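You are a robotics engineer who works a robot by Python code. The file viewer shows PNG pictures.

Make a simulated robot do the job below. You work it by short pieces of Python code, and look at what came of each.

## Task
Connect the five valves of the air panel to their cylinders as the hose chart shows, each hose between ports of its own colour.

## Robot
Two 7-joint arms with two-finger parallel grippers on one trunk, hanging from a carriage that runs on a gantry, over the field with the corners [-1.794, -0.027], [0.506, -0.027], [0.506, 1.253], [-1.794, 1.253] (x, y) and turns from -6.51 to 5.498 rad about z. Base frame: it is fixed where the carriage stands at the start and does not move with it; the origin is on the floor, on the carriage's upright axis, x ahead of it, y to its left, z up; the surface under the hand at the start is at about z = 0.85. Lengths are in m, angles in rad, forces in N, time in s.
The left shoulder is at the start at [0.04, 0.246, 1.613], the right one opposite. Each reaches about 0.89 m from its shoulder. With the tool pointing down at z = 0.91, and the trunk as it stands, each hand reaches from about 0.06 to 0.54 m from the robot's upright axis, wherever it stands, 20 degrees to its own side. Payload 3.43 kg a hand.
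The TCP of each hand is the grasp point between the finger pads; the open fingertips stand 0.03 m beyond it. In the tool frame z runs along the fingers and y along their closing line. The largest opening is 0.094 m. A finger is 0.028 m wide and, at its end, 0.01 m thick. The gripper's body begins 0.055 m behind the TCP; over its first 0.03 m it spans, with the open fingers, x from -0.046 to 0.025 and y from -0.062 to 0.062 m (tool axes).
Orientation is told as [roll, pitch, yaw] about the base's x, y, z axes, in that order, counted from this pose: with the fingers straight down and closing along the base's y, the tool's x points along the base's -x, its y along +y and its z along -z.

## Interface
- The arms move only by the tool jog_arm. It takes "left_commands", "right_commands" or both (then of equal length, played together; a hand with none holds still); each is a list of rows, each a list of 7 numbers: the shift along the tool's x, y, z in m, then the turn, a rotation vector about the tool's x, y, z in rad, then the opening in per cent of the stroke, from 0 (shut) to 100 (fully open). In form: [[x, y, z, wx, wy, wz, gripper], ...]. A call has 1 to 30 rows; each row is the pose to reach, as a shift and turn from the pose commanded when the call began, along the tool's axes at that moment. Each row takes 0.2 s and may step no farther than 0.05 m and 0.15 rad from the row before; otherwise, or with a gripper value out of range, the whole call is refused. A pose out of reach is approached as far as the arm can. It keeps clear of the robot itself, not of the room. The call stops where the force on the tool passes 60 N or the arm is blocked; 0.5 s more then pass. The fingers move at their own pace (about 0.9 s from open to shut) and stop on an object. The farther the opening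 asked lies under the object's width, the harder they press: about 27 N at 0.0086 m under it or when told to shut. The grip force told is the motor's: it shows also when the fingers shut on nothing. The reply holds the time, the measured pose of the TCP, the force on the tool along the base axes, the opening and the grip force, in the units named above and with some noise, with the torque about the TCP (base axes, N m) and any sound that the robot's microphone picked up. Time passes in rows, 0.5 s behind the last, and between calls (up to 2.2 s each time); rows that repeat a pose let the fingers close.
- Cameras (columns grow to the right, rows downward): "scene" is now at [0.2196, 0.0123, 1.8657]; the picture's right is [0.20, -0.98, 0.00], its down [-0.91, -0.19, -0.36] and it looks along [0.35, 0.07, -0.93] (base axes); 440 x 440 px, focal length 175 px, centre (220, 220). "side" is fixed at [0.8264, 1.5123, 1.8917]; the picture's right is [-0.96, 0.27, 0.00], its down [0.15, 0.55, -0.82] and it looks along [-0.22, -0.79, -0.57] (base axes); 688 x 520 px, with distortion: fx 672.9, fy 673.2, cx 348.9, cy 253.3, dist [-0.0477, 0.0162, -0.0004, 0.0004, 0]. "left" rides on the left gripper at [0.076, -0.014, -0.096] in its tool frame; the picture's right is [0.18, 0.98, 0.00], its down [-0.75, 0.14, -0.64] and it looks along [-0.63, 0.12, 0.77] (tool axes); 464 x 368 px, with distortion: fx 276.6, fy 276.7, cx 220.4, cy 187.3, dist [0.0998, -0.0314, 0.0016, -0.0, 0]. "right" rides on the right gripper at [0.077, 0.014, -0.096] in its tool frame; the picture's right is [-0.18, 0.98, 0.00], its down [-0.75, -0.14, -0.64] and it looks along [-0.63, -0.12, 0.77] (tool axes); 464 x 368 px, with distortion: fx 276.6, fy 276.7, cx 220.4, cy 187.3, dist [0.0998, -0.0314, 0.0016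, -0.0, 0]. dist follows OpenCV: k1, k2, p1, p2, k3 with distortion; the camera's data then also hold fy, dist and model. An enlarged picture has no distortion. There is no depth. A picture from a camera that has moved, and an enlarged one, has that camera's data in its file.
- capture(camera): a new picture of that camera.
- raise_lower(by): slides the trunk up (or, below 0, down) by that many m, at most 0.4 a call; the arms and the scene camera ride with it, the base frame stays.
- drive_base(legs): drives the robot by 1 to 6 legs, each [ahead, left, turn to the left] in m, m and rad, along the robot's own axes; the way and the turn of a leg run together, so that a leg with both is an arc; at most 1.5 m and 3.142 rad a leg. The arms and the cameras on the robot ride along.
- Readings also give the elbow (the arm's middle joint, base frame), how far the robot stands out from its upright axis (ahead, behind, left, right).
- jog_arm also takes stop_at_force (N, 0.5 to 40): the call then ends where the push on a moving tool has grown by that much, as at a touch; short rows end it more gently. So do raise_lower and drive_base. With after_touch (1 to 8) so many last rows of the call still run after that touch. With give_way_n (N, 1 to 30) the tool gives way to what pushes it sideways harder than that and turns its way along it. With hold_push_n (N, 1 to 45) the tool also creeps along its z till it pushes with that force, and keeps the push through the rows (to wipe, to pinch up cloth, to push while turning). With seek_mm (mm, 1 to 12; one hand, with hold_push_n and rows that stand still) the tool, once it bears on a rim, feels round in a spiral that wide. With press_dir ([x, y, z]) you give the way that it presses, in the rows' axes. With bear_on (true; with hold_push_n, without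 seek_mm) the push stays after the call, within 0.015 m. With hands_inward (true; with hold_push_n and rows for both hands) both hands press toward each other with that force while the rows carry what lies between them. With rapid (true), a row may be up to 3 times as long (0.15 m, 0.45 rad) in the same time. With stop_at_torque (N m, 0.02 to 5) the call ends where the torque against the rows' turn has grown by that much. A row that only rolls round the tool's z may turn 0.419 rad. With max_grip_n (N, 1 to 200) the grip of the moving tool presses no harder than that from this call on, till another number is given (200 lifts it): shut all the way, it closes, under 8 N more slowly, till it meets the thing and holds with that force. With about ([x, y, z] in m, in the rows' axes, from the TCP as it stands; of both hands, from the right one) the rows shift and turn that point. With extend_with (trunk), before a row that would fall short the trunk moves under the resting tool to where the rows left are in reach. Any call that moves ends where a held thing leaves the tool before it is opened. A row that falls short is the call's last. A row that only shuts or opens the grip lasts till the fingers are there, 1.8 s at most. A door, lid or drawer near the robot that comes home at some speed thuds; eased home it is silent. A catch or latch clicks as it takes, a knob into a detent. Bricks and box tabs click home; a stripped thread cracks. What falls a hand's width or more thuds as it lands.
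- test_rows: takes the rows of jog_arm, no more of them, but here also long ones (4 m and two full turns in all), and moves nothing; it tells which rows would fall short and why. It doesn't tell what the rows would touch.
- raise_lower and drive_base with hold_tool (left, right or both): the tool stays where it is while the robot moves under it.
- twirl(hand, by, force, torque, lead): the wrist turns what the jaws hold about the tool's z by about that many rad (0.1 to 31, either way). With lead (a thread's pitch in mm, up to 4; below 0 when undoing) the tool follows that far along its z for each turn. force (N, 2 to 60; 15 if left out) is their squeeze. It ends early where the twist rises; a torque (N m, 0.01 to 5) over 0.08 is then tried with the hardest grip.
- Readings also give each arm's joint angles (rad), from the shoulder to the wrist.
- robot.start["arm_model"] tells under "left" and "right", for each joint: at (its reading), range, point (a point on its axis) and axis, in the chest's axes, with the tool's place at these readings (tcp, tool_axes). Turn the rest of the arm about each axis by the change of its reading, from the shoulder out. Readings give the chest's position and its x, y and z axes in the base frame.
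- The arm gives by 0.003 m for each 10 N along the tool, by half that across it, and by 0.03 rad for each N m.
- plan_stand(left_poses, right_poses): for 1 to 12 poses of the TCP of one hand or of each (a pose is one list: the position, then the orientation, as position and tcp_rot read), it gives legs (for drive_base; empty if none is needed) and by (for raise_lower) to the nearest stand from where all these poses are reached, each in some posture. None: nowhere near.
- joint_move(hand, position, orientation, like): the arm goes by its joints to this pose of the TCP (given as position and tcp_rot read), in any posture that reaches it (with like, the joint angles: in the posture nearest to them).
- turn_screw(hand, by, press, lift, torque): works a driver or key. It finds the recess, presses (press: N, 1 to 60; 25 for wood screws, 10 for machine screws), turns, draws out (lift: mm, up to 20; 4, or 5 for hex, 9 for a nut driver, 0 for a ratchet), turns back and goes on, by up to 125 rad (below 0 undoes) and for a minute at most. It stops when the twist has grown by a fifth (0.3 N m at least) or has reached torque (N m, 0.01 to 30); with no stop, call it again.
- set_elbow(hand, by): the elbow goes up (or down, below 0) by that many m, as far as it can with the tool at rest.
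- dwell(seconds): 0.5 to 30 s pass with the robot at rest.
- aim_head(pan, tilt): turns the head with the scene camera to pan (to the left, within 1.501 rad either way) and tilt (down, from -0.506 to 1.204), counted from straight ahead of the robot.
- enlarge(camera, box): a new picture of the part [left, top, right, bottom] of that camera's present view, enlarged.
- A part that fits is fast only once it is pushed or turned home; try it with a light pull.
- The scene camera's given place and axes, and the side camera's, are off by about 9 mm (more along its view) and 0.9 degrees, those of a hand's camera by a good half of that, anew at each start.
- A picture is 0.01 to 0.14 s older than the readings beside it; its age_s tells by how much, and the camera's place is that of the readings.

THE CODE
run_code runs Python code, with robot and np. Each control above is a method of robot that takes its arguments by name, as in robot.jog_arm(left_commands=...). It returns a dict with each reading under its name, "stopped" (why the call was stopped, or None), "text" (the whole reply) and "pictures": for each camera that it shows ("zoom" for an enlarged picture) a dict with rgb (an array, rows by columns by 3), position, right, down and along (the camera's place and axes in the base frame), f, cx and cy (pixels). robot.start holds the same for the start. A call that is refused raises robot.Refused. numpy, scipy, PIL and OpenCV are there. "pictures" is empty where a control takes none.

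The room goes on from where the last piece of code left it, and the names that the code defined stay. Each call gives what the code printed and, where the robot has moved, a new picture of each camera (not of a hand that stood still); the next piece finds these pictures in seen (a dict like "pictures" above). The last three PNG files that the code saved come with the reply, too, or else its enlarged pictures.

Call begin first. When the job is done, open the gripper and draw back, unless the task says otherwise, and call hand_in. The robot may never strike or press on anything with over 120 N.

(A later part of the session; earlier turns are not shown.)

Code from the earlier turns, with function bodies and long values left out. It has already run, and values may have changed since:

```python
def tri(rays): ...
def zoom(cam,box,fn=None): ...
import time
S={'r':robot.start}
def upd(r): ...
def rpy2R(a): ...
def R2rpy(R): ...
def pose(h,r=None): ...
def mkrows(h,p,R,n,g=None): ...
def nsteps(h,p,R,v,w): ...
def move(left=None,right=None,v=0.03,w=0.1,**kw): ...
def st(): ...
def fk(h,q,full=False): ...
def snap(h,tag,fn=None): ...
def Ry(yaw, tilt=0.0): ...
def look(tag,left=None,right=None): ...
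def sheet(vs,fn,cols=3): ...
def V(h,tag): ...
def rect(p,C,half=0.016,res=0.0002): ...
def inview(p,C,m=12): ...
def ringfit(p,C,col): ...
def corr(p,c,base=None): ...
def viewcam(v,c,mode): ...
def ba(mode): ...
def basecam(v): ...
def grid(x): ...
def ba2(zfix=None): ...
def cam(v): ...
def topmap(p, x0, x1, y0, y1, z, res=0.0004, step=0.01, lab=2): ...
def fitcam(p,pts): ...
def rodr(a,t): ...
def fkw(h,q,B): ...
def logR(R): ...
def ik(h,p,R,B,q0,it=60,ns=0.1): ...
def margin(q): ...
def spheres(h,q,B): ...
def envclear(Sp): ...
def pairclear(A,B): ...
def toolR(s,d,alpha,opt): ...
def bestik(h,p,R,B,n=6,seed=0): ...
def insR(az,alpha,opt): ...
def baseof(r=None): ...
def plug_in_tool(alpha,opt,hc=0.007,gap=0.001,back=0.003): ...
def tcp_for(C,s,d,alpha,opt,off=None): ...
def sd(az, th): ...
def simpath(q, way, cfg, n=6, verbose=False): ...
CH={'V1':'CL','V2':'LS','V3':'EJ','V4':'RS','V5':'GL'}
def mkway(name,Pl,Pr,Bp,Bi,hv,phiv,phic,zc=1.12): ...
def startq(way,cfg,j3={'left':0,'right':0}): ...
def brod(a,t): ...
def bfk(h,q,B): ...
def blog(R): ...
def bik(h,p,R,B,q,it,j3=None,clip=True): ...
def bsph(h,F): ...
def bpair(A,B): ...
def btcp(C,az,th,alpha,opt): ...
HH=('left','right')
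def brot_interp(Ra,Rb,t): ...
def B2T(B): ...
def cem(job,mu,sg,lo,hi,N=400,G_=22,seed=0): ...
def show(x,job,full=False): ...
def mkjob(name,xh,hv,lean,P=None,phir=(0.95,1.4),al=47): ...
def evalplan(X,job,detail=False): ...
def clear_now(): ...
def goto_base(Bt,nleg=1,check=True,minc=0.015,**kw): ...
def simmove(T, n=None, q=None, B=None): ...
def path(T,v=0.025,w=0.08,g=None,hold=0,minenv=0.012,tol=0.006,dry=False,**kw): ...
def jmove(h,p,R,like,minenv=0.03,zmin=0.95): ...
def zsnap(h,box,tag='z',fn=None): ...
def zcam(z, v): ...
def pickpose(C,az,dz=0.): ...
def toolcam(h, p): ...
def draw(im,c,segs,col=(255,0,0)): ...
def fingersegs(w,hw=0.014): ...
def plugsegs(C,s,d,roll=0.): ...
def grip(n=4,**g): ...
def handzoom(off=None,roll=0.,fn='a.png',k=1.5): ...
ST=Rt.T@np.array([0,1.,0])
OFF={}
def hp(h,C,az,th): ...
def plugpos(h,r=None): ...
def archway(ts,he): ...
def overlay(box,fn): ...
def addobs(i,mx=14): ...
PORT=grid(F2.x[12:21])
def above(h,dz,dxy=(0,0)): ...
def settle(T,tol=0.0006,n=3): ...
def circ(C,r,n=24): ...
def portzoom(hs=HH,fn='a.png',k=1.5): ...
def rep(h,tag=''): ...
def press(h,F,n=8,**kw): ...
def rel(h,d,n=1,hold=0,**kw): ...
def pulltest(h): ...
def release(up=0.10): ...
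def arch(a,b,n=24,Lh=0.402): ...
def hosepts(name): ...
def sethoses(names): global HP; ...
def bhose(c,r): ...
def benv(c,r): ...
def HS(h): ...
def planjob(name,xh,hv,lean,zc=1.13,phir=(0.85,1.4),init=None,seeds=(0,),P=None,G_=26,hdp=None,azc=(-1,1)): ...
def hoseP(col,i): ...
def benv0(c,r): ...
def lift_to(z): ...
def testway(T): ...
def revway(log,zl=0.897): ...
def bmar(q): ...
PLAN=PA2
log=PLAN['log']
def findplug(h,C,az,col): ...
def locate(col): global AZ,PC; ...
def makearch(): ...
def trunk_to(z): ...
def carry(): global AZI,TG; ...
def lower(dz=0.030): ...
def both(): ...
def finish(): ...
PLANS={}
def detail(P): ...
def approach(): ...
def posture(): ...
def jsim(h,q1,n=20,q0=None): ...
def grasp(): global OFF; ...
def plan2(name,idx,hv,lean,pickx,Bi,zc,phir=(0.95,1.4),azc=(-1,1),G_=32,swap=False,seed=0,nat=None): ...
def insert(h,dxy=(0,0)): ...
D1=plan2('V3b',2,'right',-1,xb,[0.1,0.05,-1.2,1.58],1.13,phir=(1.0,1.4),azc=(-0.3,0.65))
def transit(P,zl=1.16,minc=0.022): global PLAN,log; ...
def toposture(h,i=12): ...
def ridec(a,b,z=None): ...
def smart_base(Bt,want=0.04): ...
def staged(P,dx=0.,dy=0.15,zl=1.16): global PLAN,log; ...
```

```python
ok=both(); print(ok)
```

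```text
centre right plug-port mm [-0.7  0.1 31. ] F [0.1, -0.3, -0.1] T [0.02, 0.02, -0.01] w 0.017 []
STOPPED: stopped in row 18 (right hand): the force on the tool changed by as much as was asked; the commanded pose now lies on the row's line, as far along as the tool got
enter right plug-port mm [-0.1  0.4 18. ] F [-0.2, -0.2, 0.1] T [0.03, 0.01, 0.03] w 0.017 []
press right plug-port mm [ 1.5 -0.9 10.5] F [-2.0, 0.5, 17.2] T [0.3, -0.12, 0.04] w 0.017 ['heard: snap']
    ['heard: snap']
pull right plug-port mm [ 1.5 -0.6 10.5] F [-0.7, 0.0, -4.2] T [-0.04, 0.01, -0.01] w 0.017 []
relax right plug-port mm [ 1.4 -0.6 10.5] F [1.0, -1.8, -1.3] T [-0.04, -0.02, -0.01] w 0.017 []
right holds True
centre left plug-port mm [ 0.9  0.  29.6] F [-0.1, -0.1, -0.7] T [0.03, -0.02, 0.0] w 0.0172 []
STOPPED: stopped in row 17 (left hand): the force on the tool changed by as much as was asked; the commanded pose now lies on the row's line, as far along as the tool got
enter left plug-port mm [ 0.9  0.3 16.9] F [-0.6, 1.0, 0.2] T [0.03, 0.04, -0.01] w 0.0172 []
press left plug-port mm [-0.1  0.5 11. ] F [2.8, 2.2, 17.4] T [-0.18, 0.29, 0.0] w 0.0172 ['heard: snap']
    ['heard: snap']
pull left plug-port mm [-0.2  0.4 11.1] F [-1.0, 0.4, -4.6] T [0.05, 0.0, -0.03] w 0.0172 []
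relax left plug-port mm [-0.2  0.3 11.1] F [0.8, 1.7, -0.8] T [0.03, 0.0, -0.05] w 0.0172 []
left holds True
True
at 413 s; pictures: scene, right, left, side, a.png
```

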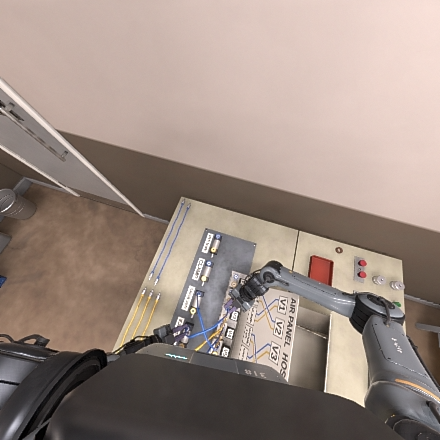

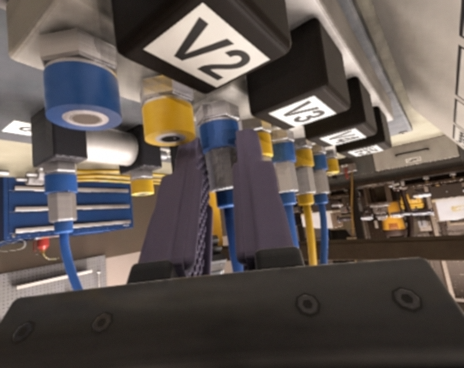

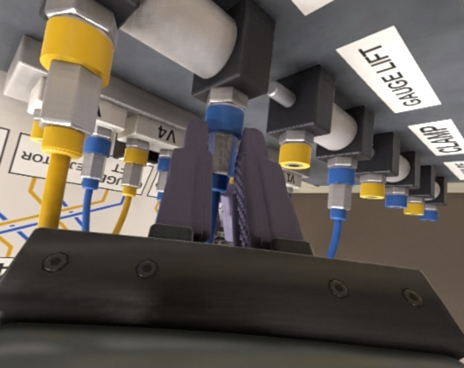

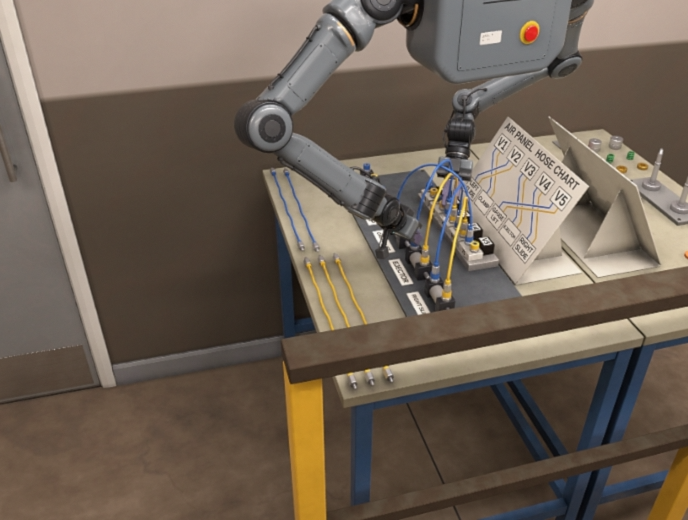

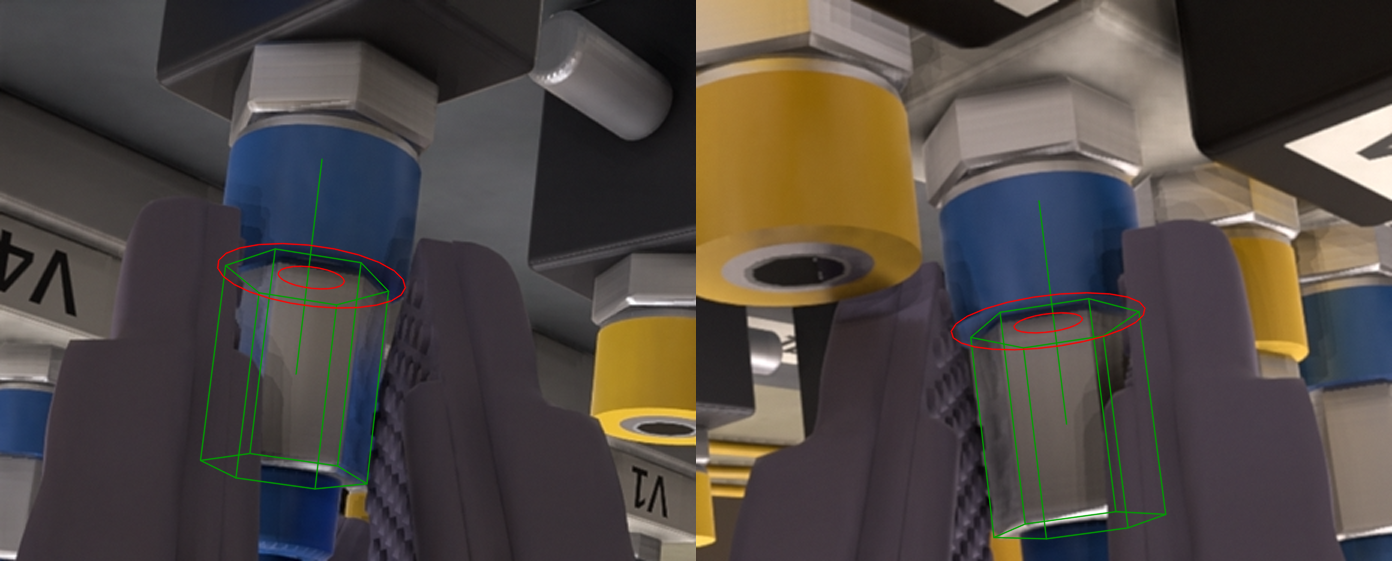

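```python
finish()
xy=PLANS['V3y']['x'].copy(); xy[0]+=0.036
t0=time.time()
E1=plan2('V5y',2,'left',1,xy,[0.15,0.1,0.6,1.58],1.15,phir=(1.0,1.4),azc=(-0.55,0.2)); print(time.time()-t0)
zoom('side',[360,110,540,320],'b.png');
```

```text
out left plug-port mm [21.1 16.8 40.7] F [-0.5, -0.2, 0.4] T [-0.03, -0.05, 0.01] w 0.0259 []
out right plug-port mm [-13.8 -22.5  39.8] F [0.5, -0.1, 0.4] T [-0.01, 0.02, -0.03] w 0.0262 []
['V4y', 'V4b', 'V3y', 'V5b', 'V3b'] ({'left': 0.061, 'right': 0.059}, 0.232)
V5y left ['B', 'B'] {'lim': 0.268, 'env': 0.023, 'pair': 0.053, 'body': 0.095, 'err': 0.0, 'rate': 0.316, 'sc': 0.485} Bp [0.45 0.29 1.06 1.61] Bi [0.4  0.06 1.33 1.49] az [ 2.14 -0.55] [-0.06  0.14  0.05]
    pick [ 0.49 -0.02 -2.3   0.99 -0.53 -1.42  0.08] [-0.5  -0.01 -0.85  1.    0.48 -1.43 -0.03] 0.03 0.053
    ins [ 0.62  1.28 -1.68  1.87 -0.88  0.21 -0.38] [-0.4   0.44 -1.44  1.88  0.44 -0.55 -0.35] 0.033 0.18
pick [0.03  0.136 0.268 0.291 0.135 0.308]
arch [0.023 0.141 0.268 0.291 0.135 0.268]
ins [0.033 0.026 0.589 0.238 0.022 0.631]
20.63951325416565
at 417 s; pictures: scene, right, left, side, b.png
```

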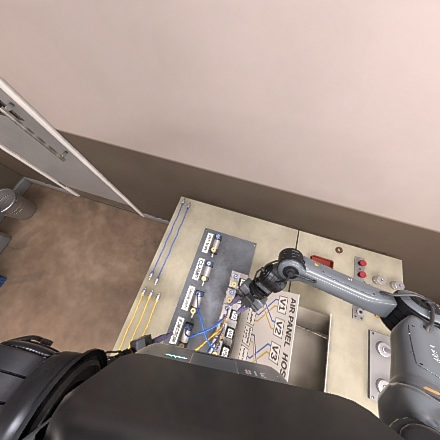

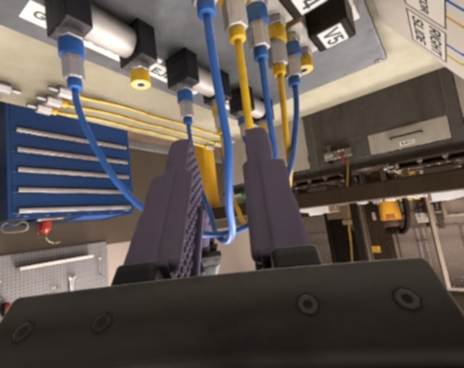

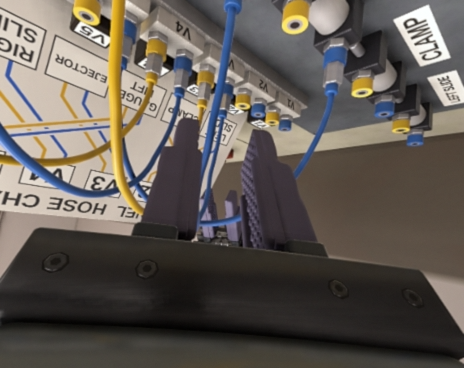

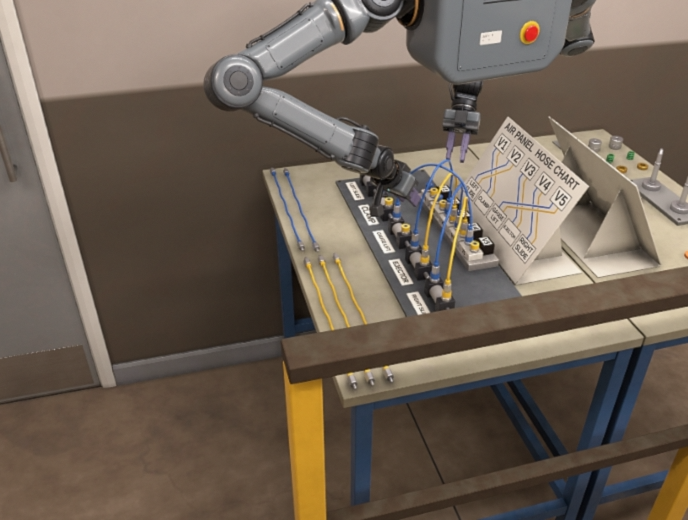

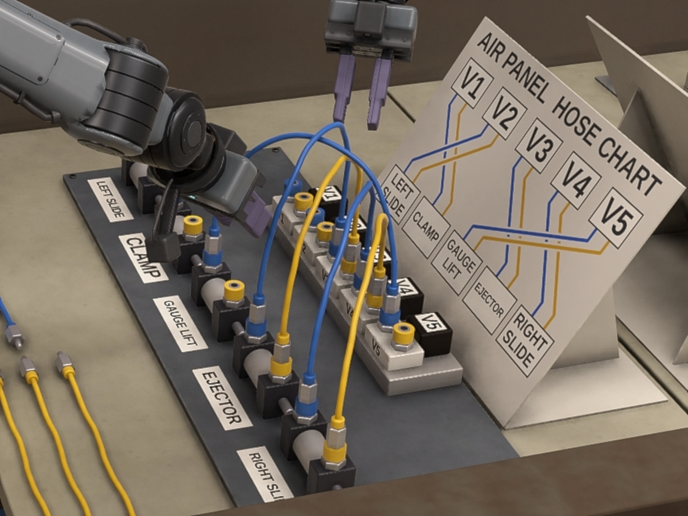

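```python
staged(E1,dx=0.03,dy=-0.05,zl=1.175); approach()
```

```text
({'lim': 0.125, 'env': 0.104, 'pair': 0.231, 'err': 0.0}, {'left': array([-0.58,  1.32, -1.47,  2.39,  0.65, -0.15, -0.15]), 'right': array([ 0.76,  0.75, -1.47,  2.11, -1.19, -0.02,  0.28])})
ride clearance 0.089
base [0.4798, 0.2346, 1.077] want [0.482 0.237 1.057]
left [ 0.81  0.83 -1.6   2.16 -1.19 -0.01  0.14] [0.] {'env': 0.079, 'pair': 0.113, 'zmin': 1.128}
  got [0.819, 0.827, -1.611, 2.157, -1.182, -0.002, 0.138] [-0.0008  0.0003  0.0012]
every row is in reach
right [-0.88  0.47 -1.54  1.95  1.2   0.   -0.3 ] [0.] {'env': 0.198, 'pair': 0.047, 'zmin': 1.128}
  got [-0.873, 0.473, -1.541, 1.958, 1.199, 0.003, -0.309] [ 0.0004 -0.0003  0.0005]
ride clearance 0.057
base [0.4535, 0.2879, 1.054] want [0.452 0.287 1.057]
({'lim': 0.27, 'env': 0.023, 'pair': 0.053, 'err': 0.0}, {'left': array([ 0.49, -0.01, -2.3 ,  1.  , -0.52, -1.44,  0.08]), 'right': array([-0.5 , -0.01, -0.86,  1.  ,  0.47, -1.43, -0.01])})
every row is in reach
({'left': 0.024, 'right': 0.161}, 0.052)
left plug [0.4714 0.5426 0.858 ] shift mm 0.1 -0.4 collar w 13.0
right plug [0.4723 0.0995 0.858 ] shift mm -1.0 0.3 collar w 12.8
at 446 s; pictures: scene, right, left, side, a.png
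```

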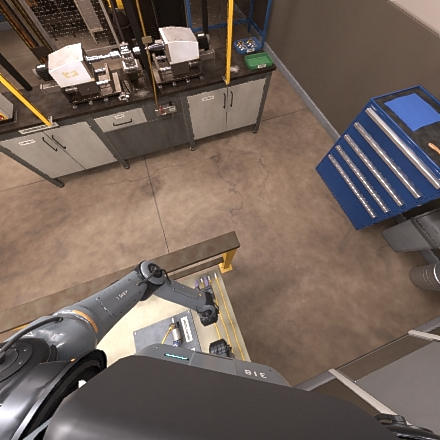

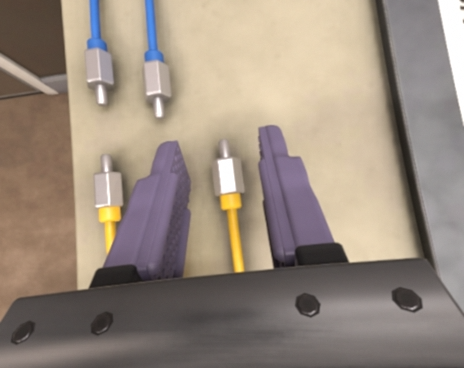

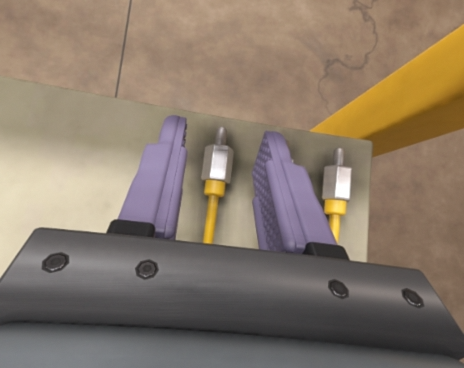

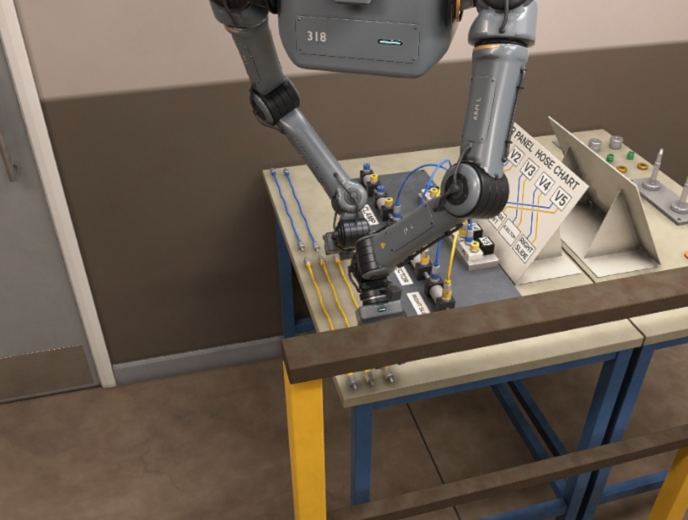

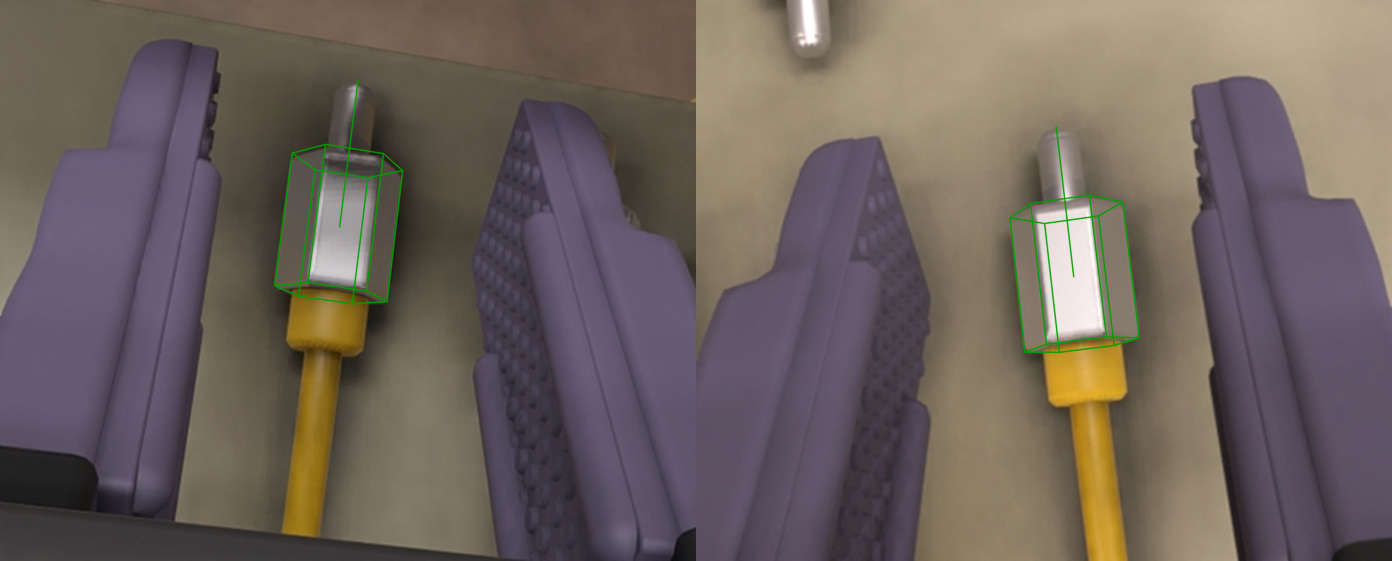

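```python
grasp(); makearch()
```

```text
STOPPED: stopped in row 7 (right hand): the force on the tool changed by as much as was asked; the commanded pose now lies on the row's line, as far along as the tool got
left pos err [ 0.6 -1.   0.8] [-0.9, 0.4, 0.9]
right pos err [ 0.4  0.  -0.1] [-0.7, 0.1, 1.1]
OFF {'left': array([-0.0056,  0.    ,  0.0287]), 'right': array([-0.0058,  0.    ,  0.0275])} [0.0168, 0.0171] [[1.1, -0.3, -0.2], [0.5, -0.2, 0.0]]
({'lim': 0.25, 'env': 0.026, 'pair': 0.048, 'err': 0.0}, {'left': array([ 0.77,  0.84, -1.56,  2.17, -1.21, -0.03,  0.13]), 'right': array([-0.89,  0.46, -1.53,  1.94,  1.19,  0.02, -0.31])})
every row is in reach
left p [0.4109, 0.455, 1.1665] rpy [-0.007, -0.75, -1.566] F [0.3, -0.2, -0.3] w 0.0168 gf 27.1 q [0.74, 0.841, -1.52, 2.173, -1.248, -0.031, 0.133]
right p [0.415, 0.2152, 1.1648] rpy [0.002, -0.757, 1.569] F [-0.3, -0.4, -0.3] w 0.0171 gf 27.3 q [-0.909, 0.471, -1.501, 1.946, 1.161, 0.033, -0.302]
base [0.4534, 0.288, 1.054] chest [0.4563, 0.2885, 1.6074] t 460.6
({'left': 0.059, 'right': 0.182}, 0.183)
at 461 s; pictures: scene, right, left, side, a.png
```

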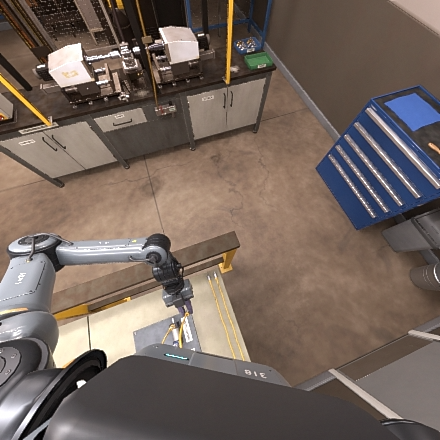

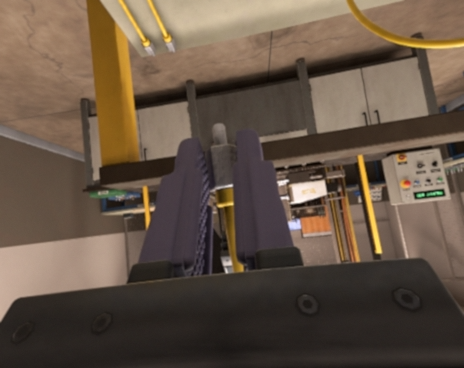

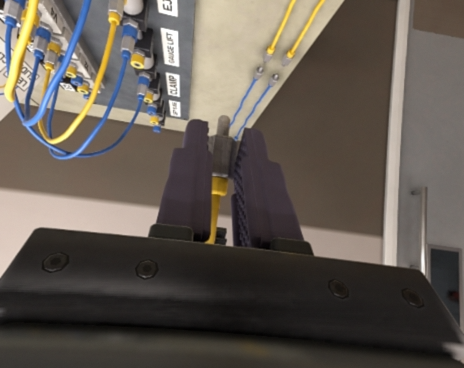

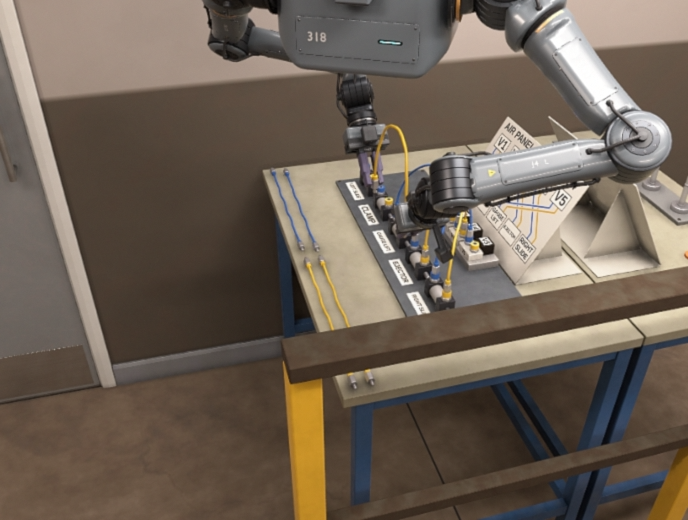

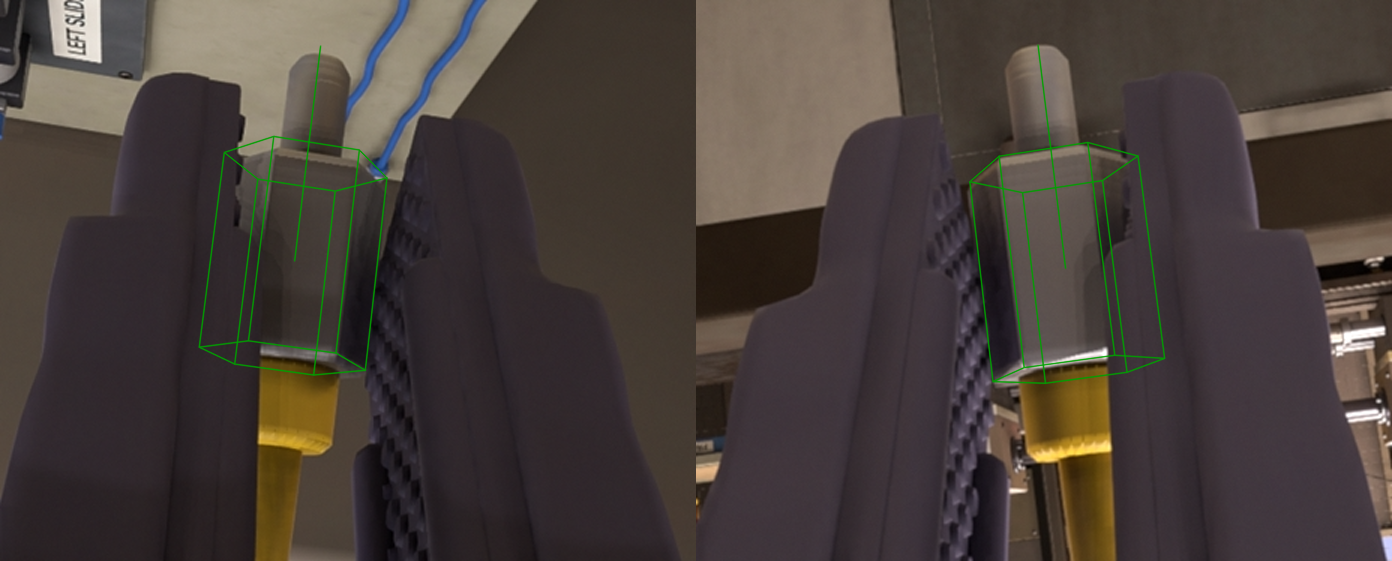

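```python
OFF['left']=OFF['left']-0.0008*ST
carry(); print(clear_now()); zoom('side',[360,110,540,320],'b.png');
```

```text
ride clearance 0.059
base [0.4035, 0.0557, 1.325] want [0.4   0.056 1.326]
({'lim': 0.248, 'env': 0.065, 'pair': 0.171, 'err': 0.0}, {'left': array([ 0.63,  1.49, -1.51,  2.14, -1.01,  0.23, -0.27]), 'right': array([-0.5 ,  0.44, -1.47,  2.14,  0.63, -0.71, -0.64])})
every row is in reach
({'left': 0.059, 'right': 0.058}, 0.18)
at 469 s; pictures: scene, right, left, side, b.png
```

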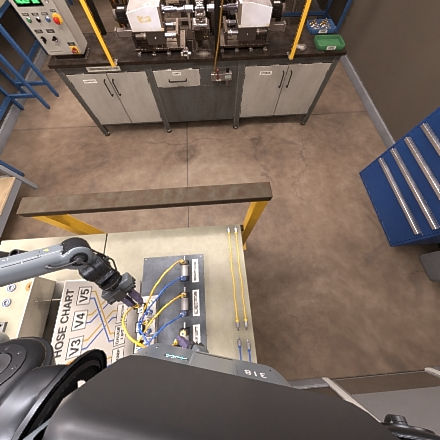

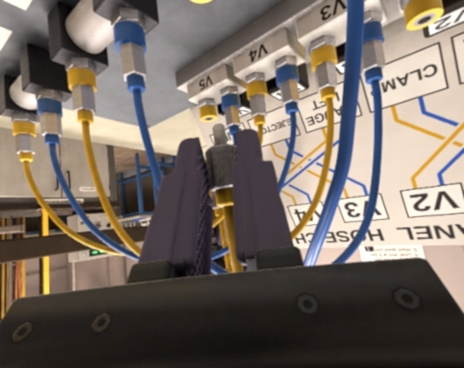

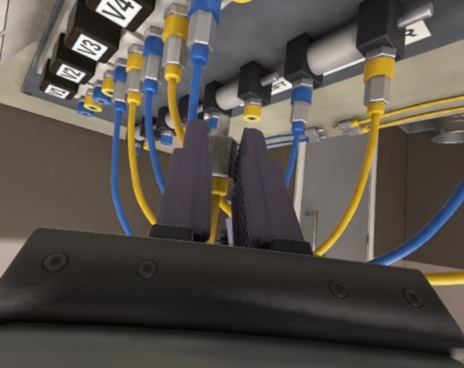

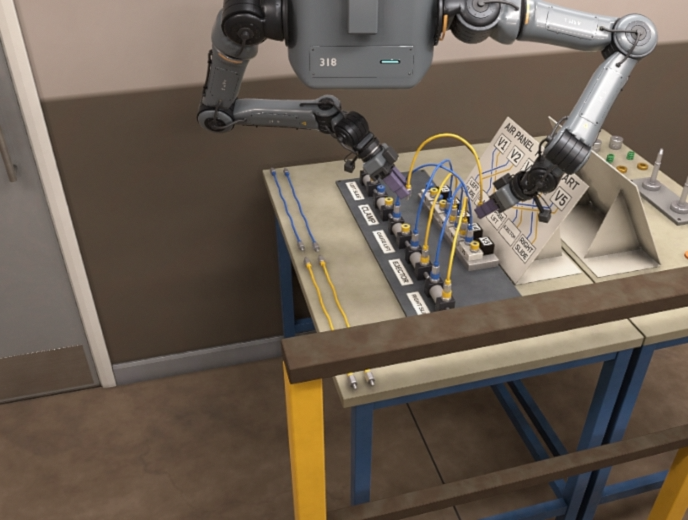

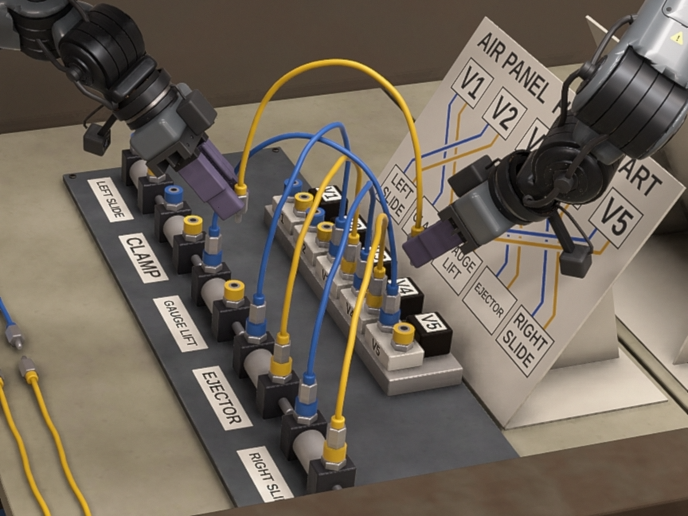

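```python
lower(); zoom('side',[360,110,540,320],'b.png');
```

```text
({'lim': 0.412, 'env': 0.033, 'pair': 0.179, 'err': 0.0}, {'left': array([ 0.55,  1.28, -1.6 ,  1.85, -0.9 ,  0.21, -0.39]), 'right': array([-0.42,  0.42, -1.4 ,  1.87,  0.41, -0.55, -0.37])})
every row is in reach
 left plug-port mm [ 0.3  0.3 30.7] F [-0.6, -0.2, -0.5] T [0.01, 0.0, -0.01] w 0.0168 []
 right plug-port mm [ 0.8 -0.4 30.4] F [0.7, -0.8, -0.4] T [-0.01, -0.02, -0.02] w 0.0171 []
({'left': 0.043, 'right': 0.051}, 0.18)
at 472 s; pictures: scene, right, left, side, a.png, b.png
```

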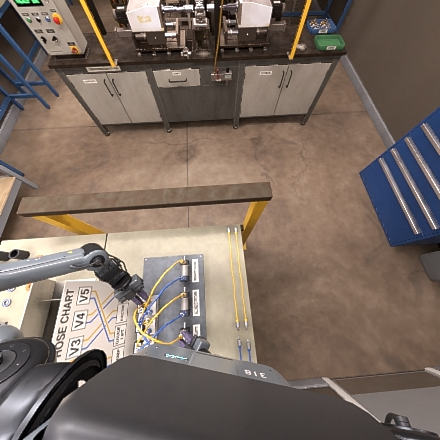

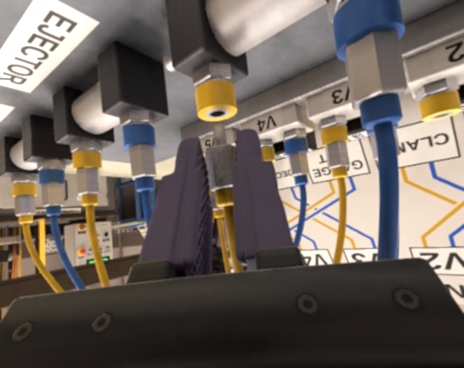

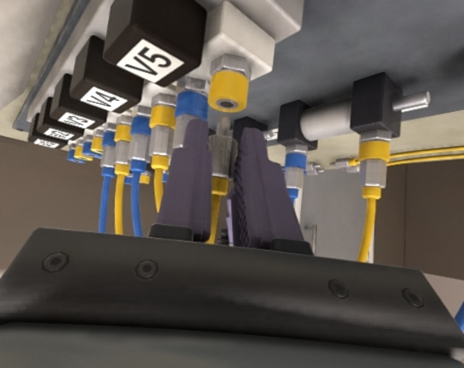

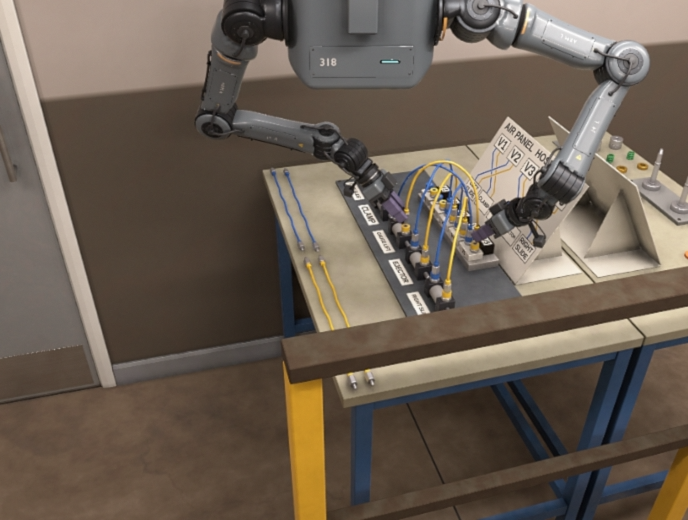

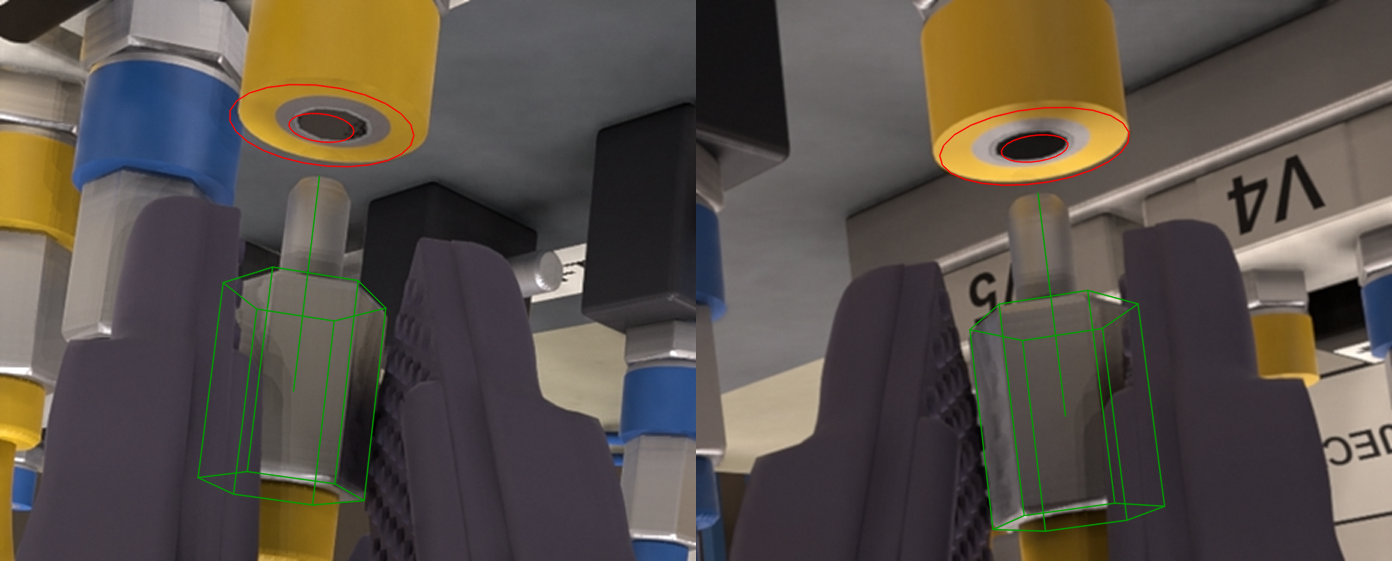

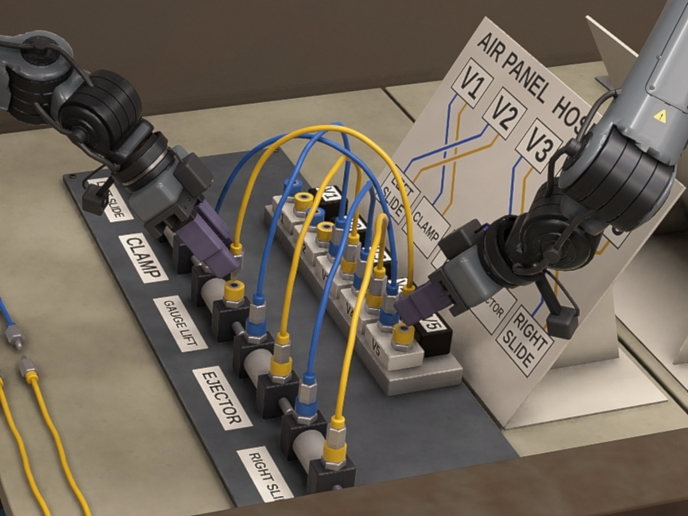

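```python
ok=both(); print(ok)
```

```text
STOPPED: stopped in row 18 (left hand): the force on the tool changed by as much as was asked; the commanded pose now lies on the row's line, as far along as the tool got
enter left plug-port mm [ 0.2 -0.2 16.3] F [0.4, -0.4, -0.4] T [0.02, 0.0, 0.04] w 0.0168 []
press left plug-port mm [ 0.9  1.8 11.7] F [-1.1, 0.3, 11.1] T [-0.24, -0.09, 0.01] w 0.0168 ['heard: snap']
    ['heard: snap']
pull left plug-port mm [ 1.   1.4 11.8] F [-1.2, -0.1, -5.3] T [0.11, 0.08, -0.02] w 0.0168 []
relax left plug-port mm [ 1.   1.5 11.8] F [-1.6, -0.4, -0.3] T [0.04, 0.03, -0.02] w 0.0168 []
left holds True
STOPPED: stopped in row 19 (right hand): the force on the tool changed by as much as was asked; the commanded pose now lies on the row's line, as far along as the tool got
enter right plug-port mm [-0.1 -0.2 15.8] F [-0.4, 0.1, 0.8] T [-0.01, -0.02, 0.0] w 0.0171 []
press right plug-port mm [ 0.   0.9 11.2] F [3.7, -2.4, 16.1] T [0.12, 0.12, -0.01] w 0.0171 ['heard: snap']
    ['heard: snap']
pull right plug-port mm [-0.3  1.1 11.2] F [-0.2, -0.9, -7.2] T [-0.12, -0.11, 0.03] w 0.0171 []
relax right plug-port mm [-0.2  1.  11.2] F [1.5, -0.6, -1.7] T [-0.04, -0.08, 0.01] w 0.0171 []
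right holds True
True
at 491 s; pictures: scene, right, left, side, a.png
```

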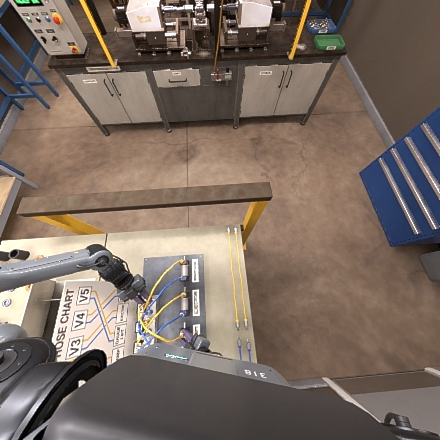

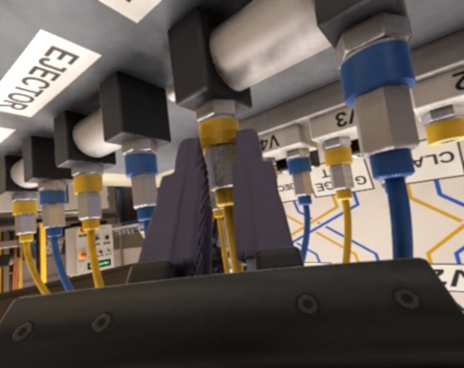

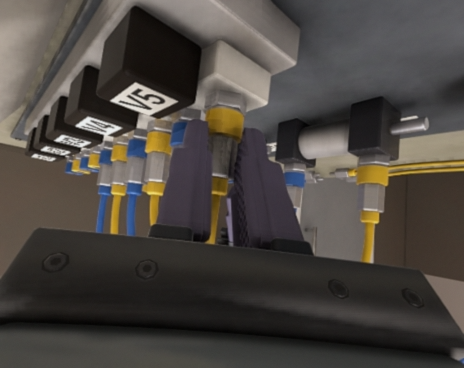

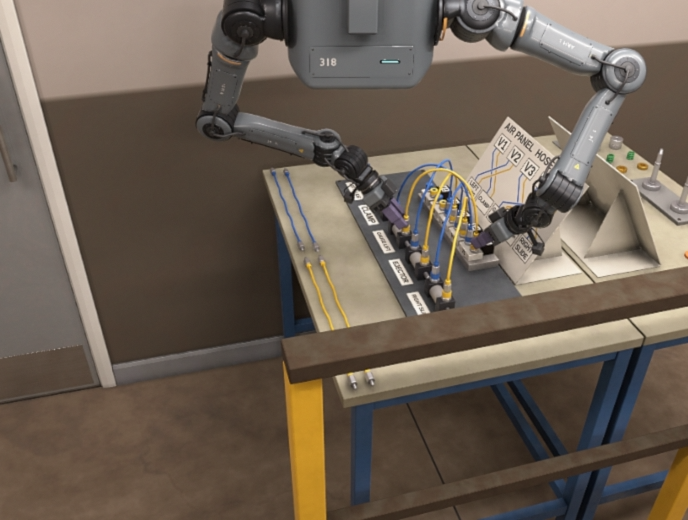

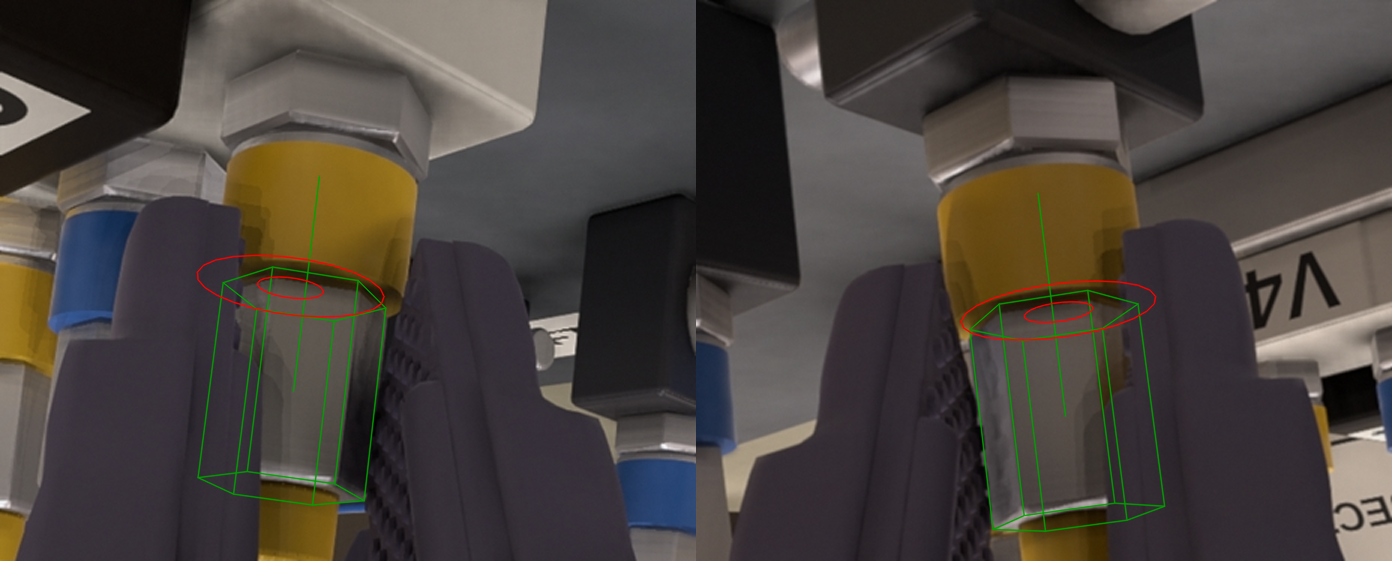

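```python
finish()
wrap=lambda a:(a+np.pi)%(2*np.pi)-np.pi
def evalplan(X,job,detail=False):
    N=len(X); Bp=X[:,0:4]; Bi=X[:,4:8].copy(); cfg=job['cfg']; hv=job['hv']; hc=[h for h in HH if h!=hv][0]; zc=job.get('zc',1.08)
    q={'left':X[:,8:15],'right':X[:,15:22]}; azI={hv:X[:,22],hc:X[:,23]}
    name=job['name']; fin={hv:PORT[name]+[0,0,0.012],hc:PORT[CH[name[:2]]+name[2]]+[0,0,0.012]}
    lim=np.full(N,9.);env=lim.copy();pair=lim.copy();body=lim.copy();err=np.zeros(N);rate=np.zeros(N); log=[]
    def step(T,B,it=2,first=False,tag=''):
        nonlocal lim,env,pair,err,rate,body
        sp={}; pk=tag in ('pick','arch')
        for h in HH:
            qn,e,F=bik(h,*T[h],B,q[h],it)
            if not first: rate=np.maximum(rate,np.abs(qn-q[h]).max(1))
            q[h]=qn; sp[h]=bsph(h,F); err=np.maximum(err,e); lim=np.minimum(lim,bmar(qn)*(2 if pk else 1)); env=np.minimum(env,benv(*sp[h])+(0.01 if pk else 0))
            loc=(sp[h][0][:,2:]-B[:,None,[0,1,3]])@brod((0,0,1),B[:,2])
            body=np.minimum(body,(np.linalg.norm(loc-np.clip(loc,[-0.1,-0.15,-0.13],[0.16,0.15,0.5]),axis=-1)-sp[h][1][2:]).min(1))
        pc=bpair(sp['left'],sp['right']); pair=np.minimum(pair,pc)
        if detail: log.append((tag,{h:q[h][0].copy() for h in HH},{h:(T[h][0][0],T[h][1][0]) for h in HH},B[0].copy(),min(benv(*sp[h])[0] for h in HH),pc[0]))
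    P=job['P']; mid=(P['left']+P['right'])/2; u={h:(P[h]-mid)/np.linalg.norm(P[h]-mid) for h in HH}
    az0={h:np.full(N,np.arctan2(u[h][1],u[h][0])) for h in HH}
    step({h:btcp(P[h],az0[h],0.,*cfg[h]) for h in HH},Bp,it=12,first=True,tag='pick')
    q0={h:q[h].copy() for h in HH}
    hl=np.linalg.norm(P['left']-mid); Vc=np.linalg.norm(fin[hv]-fin[hc]); he=max(Vc/2,0.09)
    sh=np.array([0,-np.sign(mid[1])*(0.125 if mid[1]>0 else 0.16),0])
    for t in np.linspace(0,1,9):
        step({h:btcp(mid+sh*t+u[h]*(hl-(hl-he)*t**1.4)+[0,0,0.03+0.07*t],az0[h],t*np.pi/2,*cfg[h]) for h in HH},Bp,tag='arch')
    for t in (0.33,0.67,1):
        T={h:btcp(mid+sh+u[h]*he+np.c_[X[:,24]*t*t,X[:,25]*t*t,np.full(N,0.1+(zc-0.957)*t)],az0[h],np.pi/2,*cfg[h]) for h in HH}
        step(T,Bp,tag='lift')
    dz=np.maximum(Bi[:,3]-Bp[:,3],0); Bc=Bi.copy(); Bc[:,3]=Bp[:,3]+dz; Bs=Bp.copy(); Bs[:,3]=Bc[:,3]
    for t in np.linspace(0,1,7)[1:]:
        for h in HH:
            F=bfk(h,q[h],Bs*(1-t)+Bc*t); env=np.minimum(env,benv(*bsph(h,F))-0.01); T[h]=F[:2]
    Ta=dict(T)
    if detail: log.append(('ride',{h:q[h][0].copy() for h in HH},{h:(T[h][0][0],T[h][1][0]) for h in HH},Bc[0].copy(),env[0],0))
    Tb={h:btcp(np.c_[np.tile(fin[h][:2],(N,1)),zc+dz],azI[h],np.pi/2,*cfg[h]) for h in HH}
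    for t in np.linspace(0,1,9)[1:]:
        step({h:(Ta[h][0]*(1-t)+Tb[h][0]*t,brot_interp(Ta[h][1],Tb[h][1],t)) for h in HH},Bc,tag='morph')
    turn=Bi[:,2]-Bp[:,2]; cz=np.arctan2(*(fin[hc]-fin[hv])[[1,0]])
    dch=wrap(cz-az0[hc]-turn); tw=sum(wrap(azI[h]-az0[h]-turn)-dch for h in HH)
    z1=np.maximum(zc+dz-(Bc[:,3]-Bi[:,3]),0.9)
    for t in (0.3,0.6,0.8,1):
        step({h:btcp(np.c_[np.tile(fin[h][:2],(N,1)),z1*(1-t)+t*fin[h][2]],azI[h],np.pi/2,*cfg[h]) for h in HH},Bi,tag='ins')
    m=np.stack([lim/0.3,env/0.04,pair/0.035,(0.7-rate)/0.3,body/0.04],1)
    sc=-np.log(np.exp(-4*np.clip(m,-20,3)).sum(1))/4-60*np.maximum(err-0.002,0)-10*np.maximum(1.0-z1,0)-0.15*tw**2-np.maximum(np.abs(dch)-1.2,0)
    if detail: return log,dict(lim=lim[0],env=env[0],pair=pair[0],body=body[0],err=err[0],rate=rate[0],tw=tw[0],dch=dch[0],sc=sc[0])
    X=X.copy(); X[:,8:15]=q0['left'];X[:,15:22]=q0['right']
    return sc,X
def plan2(name,idx,hv,lean,pickx,Bi,zc,phir=(0.95,1.4),azc=(-1,1),G_=32,swap=False,seed=0):
    P=hoseP(name[2],idx)
    if swap: P=P[::-1]
    job,mu,sg,lo,hi=mkjob(name,P[0][0],hv,lean,P=P,phir=phir); job['zc']=zc; lo[23],hi[23]=azc; mu[23]=np.mean(azc)
    mu[:4]=pickx[:4]; mu[8:22]=pickx[8:22]; mu[24:26]=pickx[24:26]; mu[4:8]=Bi
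    sg=sg.copy(); sg[:4]*=0.3; sg[8:22]*=0.3
    x=cem(job,mu,sg,lo,hi,N=300,G_=G_,seed=seed); log,m=evalplan(x[None],job,True); show(x,job); P=dict(x=x,job=job,log=log,m=m); detail(P); return P
xy=E1['x'].copy(); xy[0]=0.495
xm=xy.copy(); xm[1]=0.64-xy[1]; xm[2]=-xy[2]; xm[8:15],xm[15:22]=xy[15:22].copy(),xy[8:15].copy(); xm[24:26]=[0,-0.1]
t0=time.time()
F1_=plan2('V2y',3,'left',-1,xm,[0.1,0.0,-0.6,1.6],1.14,phir=(0.7,1.2),azc=(-3.0,-2.0)); print(time.time()-t0)
```

```text
out left plug-port mm [-13.4  23.9  41.8] F [-0.2, 0.7, -0.7] T [0.02, 0.02, -0.02] w 0.0262 []
out right plug-port mm [ 23.3 -13.3  38.8] F [1.5, -0.2, -0.3] T [-0.05, -0.03, -0.01] w 0.0261 []
['V4y', 'V4b', 'V3y', 'V5b', 'V3b', 'V5y'] ({'left': 0.062, 'right': 0.062}, 0.235)
V2y left ['B', 'B'] {'lim': 0.123, 'env': 0.024, 'pair': 0.051, 'body': 0.087, 'err': 0.001, 'rate': 0.429, 'tw': 0.66, 'dch': -0.661, 'sc': 0.225} Bp [ 0.46  0.33 -0.4   1.61] Bi [0.02 0.03 0.89 1.5 ] az [ 3.91 -2.  ] [0.15 0.07 0.07]
    pick [-0.21  0.25 -1.33  1.1   0.4  -1.62 -0.18] [ 0.22  0.24 -1.83  1.1  -0.09 -1.62 -0.12] 0.031 0.051
    ins [-0.74 -0.1  -1.26  1.39  1.18 -0.02 -0.01] [-0.85  1.08 -1.26  1.74  1.18  0.09  0.74] 0.025 0.17
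pick [0.031 0.177 0.175 0.291 0.177 0.175]
arch [0.024 0.182 0.074 0.291 0.176 0.081]
arch [0.033 0.184 0.748 0.233 0.181 0.739]
arch [0.022 0.182 0.819 0.235 0.182 0.652]
morph [0.119 0.075 0.165 0.029 0.239 0.126]
ins [0.055 0.027 0.192 0.026 0.208 0.178]
ins [0.042 0.025 0.17  0.025 0.207 0.228]
ins [0.033 0.024 0.149 0.024 0.206 0.259]
ins [0.025 0.024 0.123 0.025 0.206 0.29 ]
24.15499496459961
at 495 s; pictures: scene, right, left, side
```

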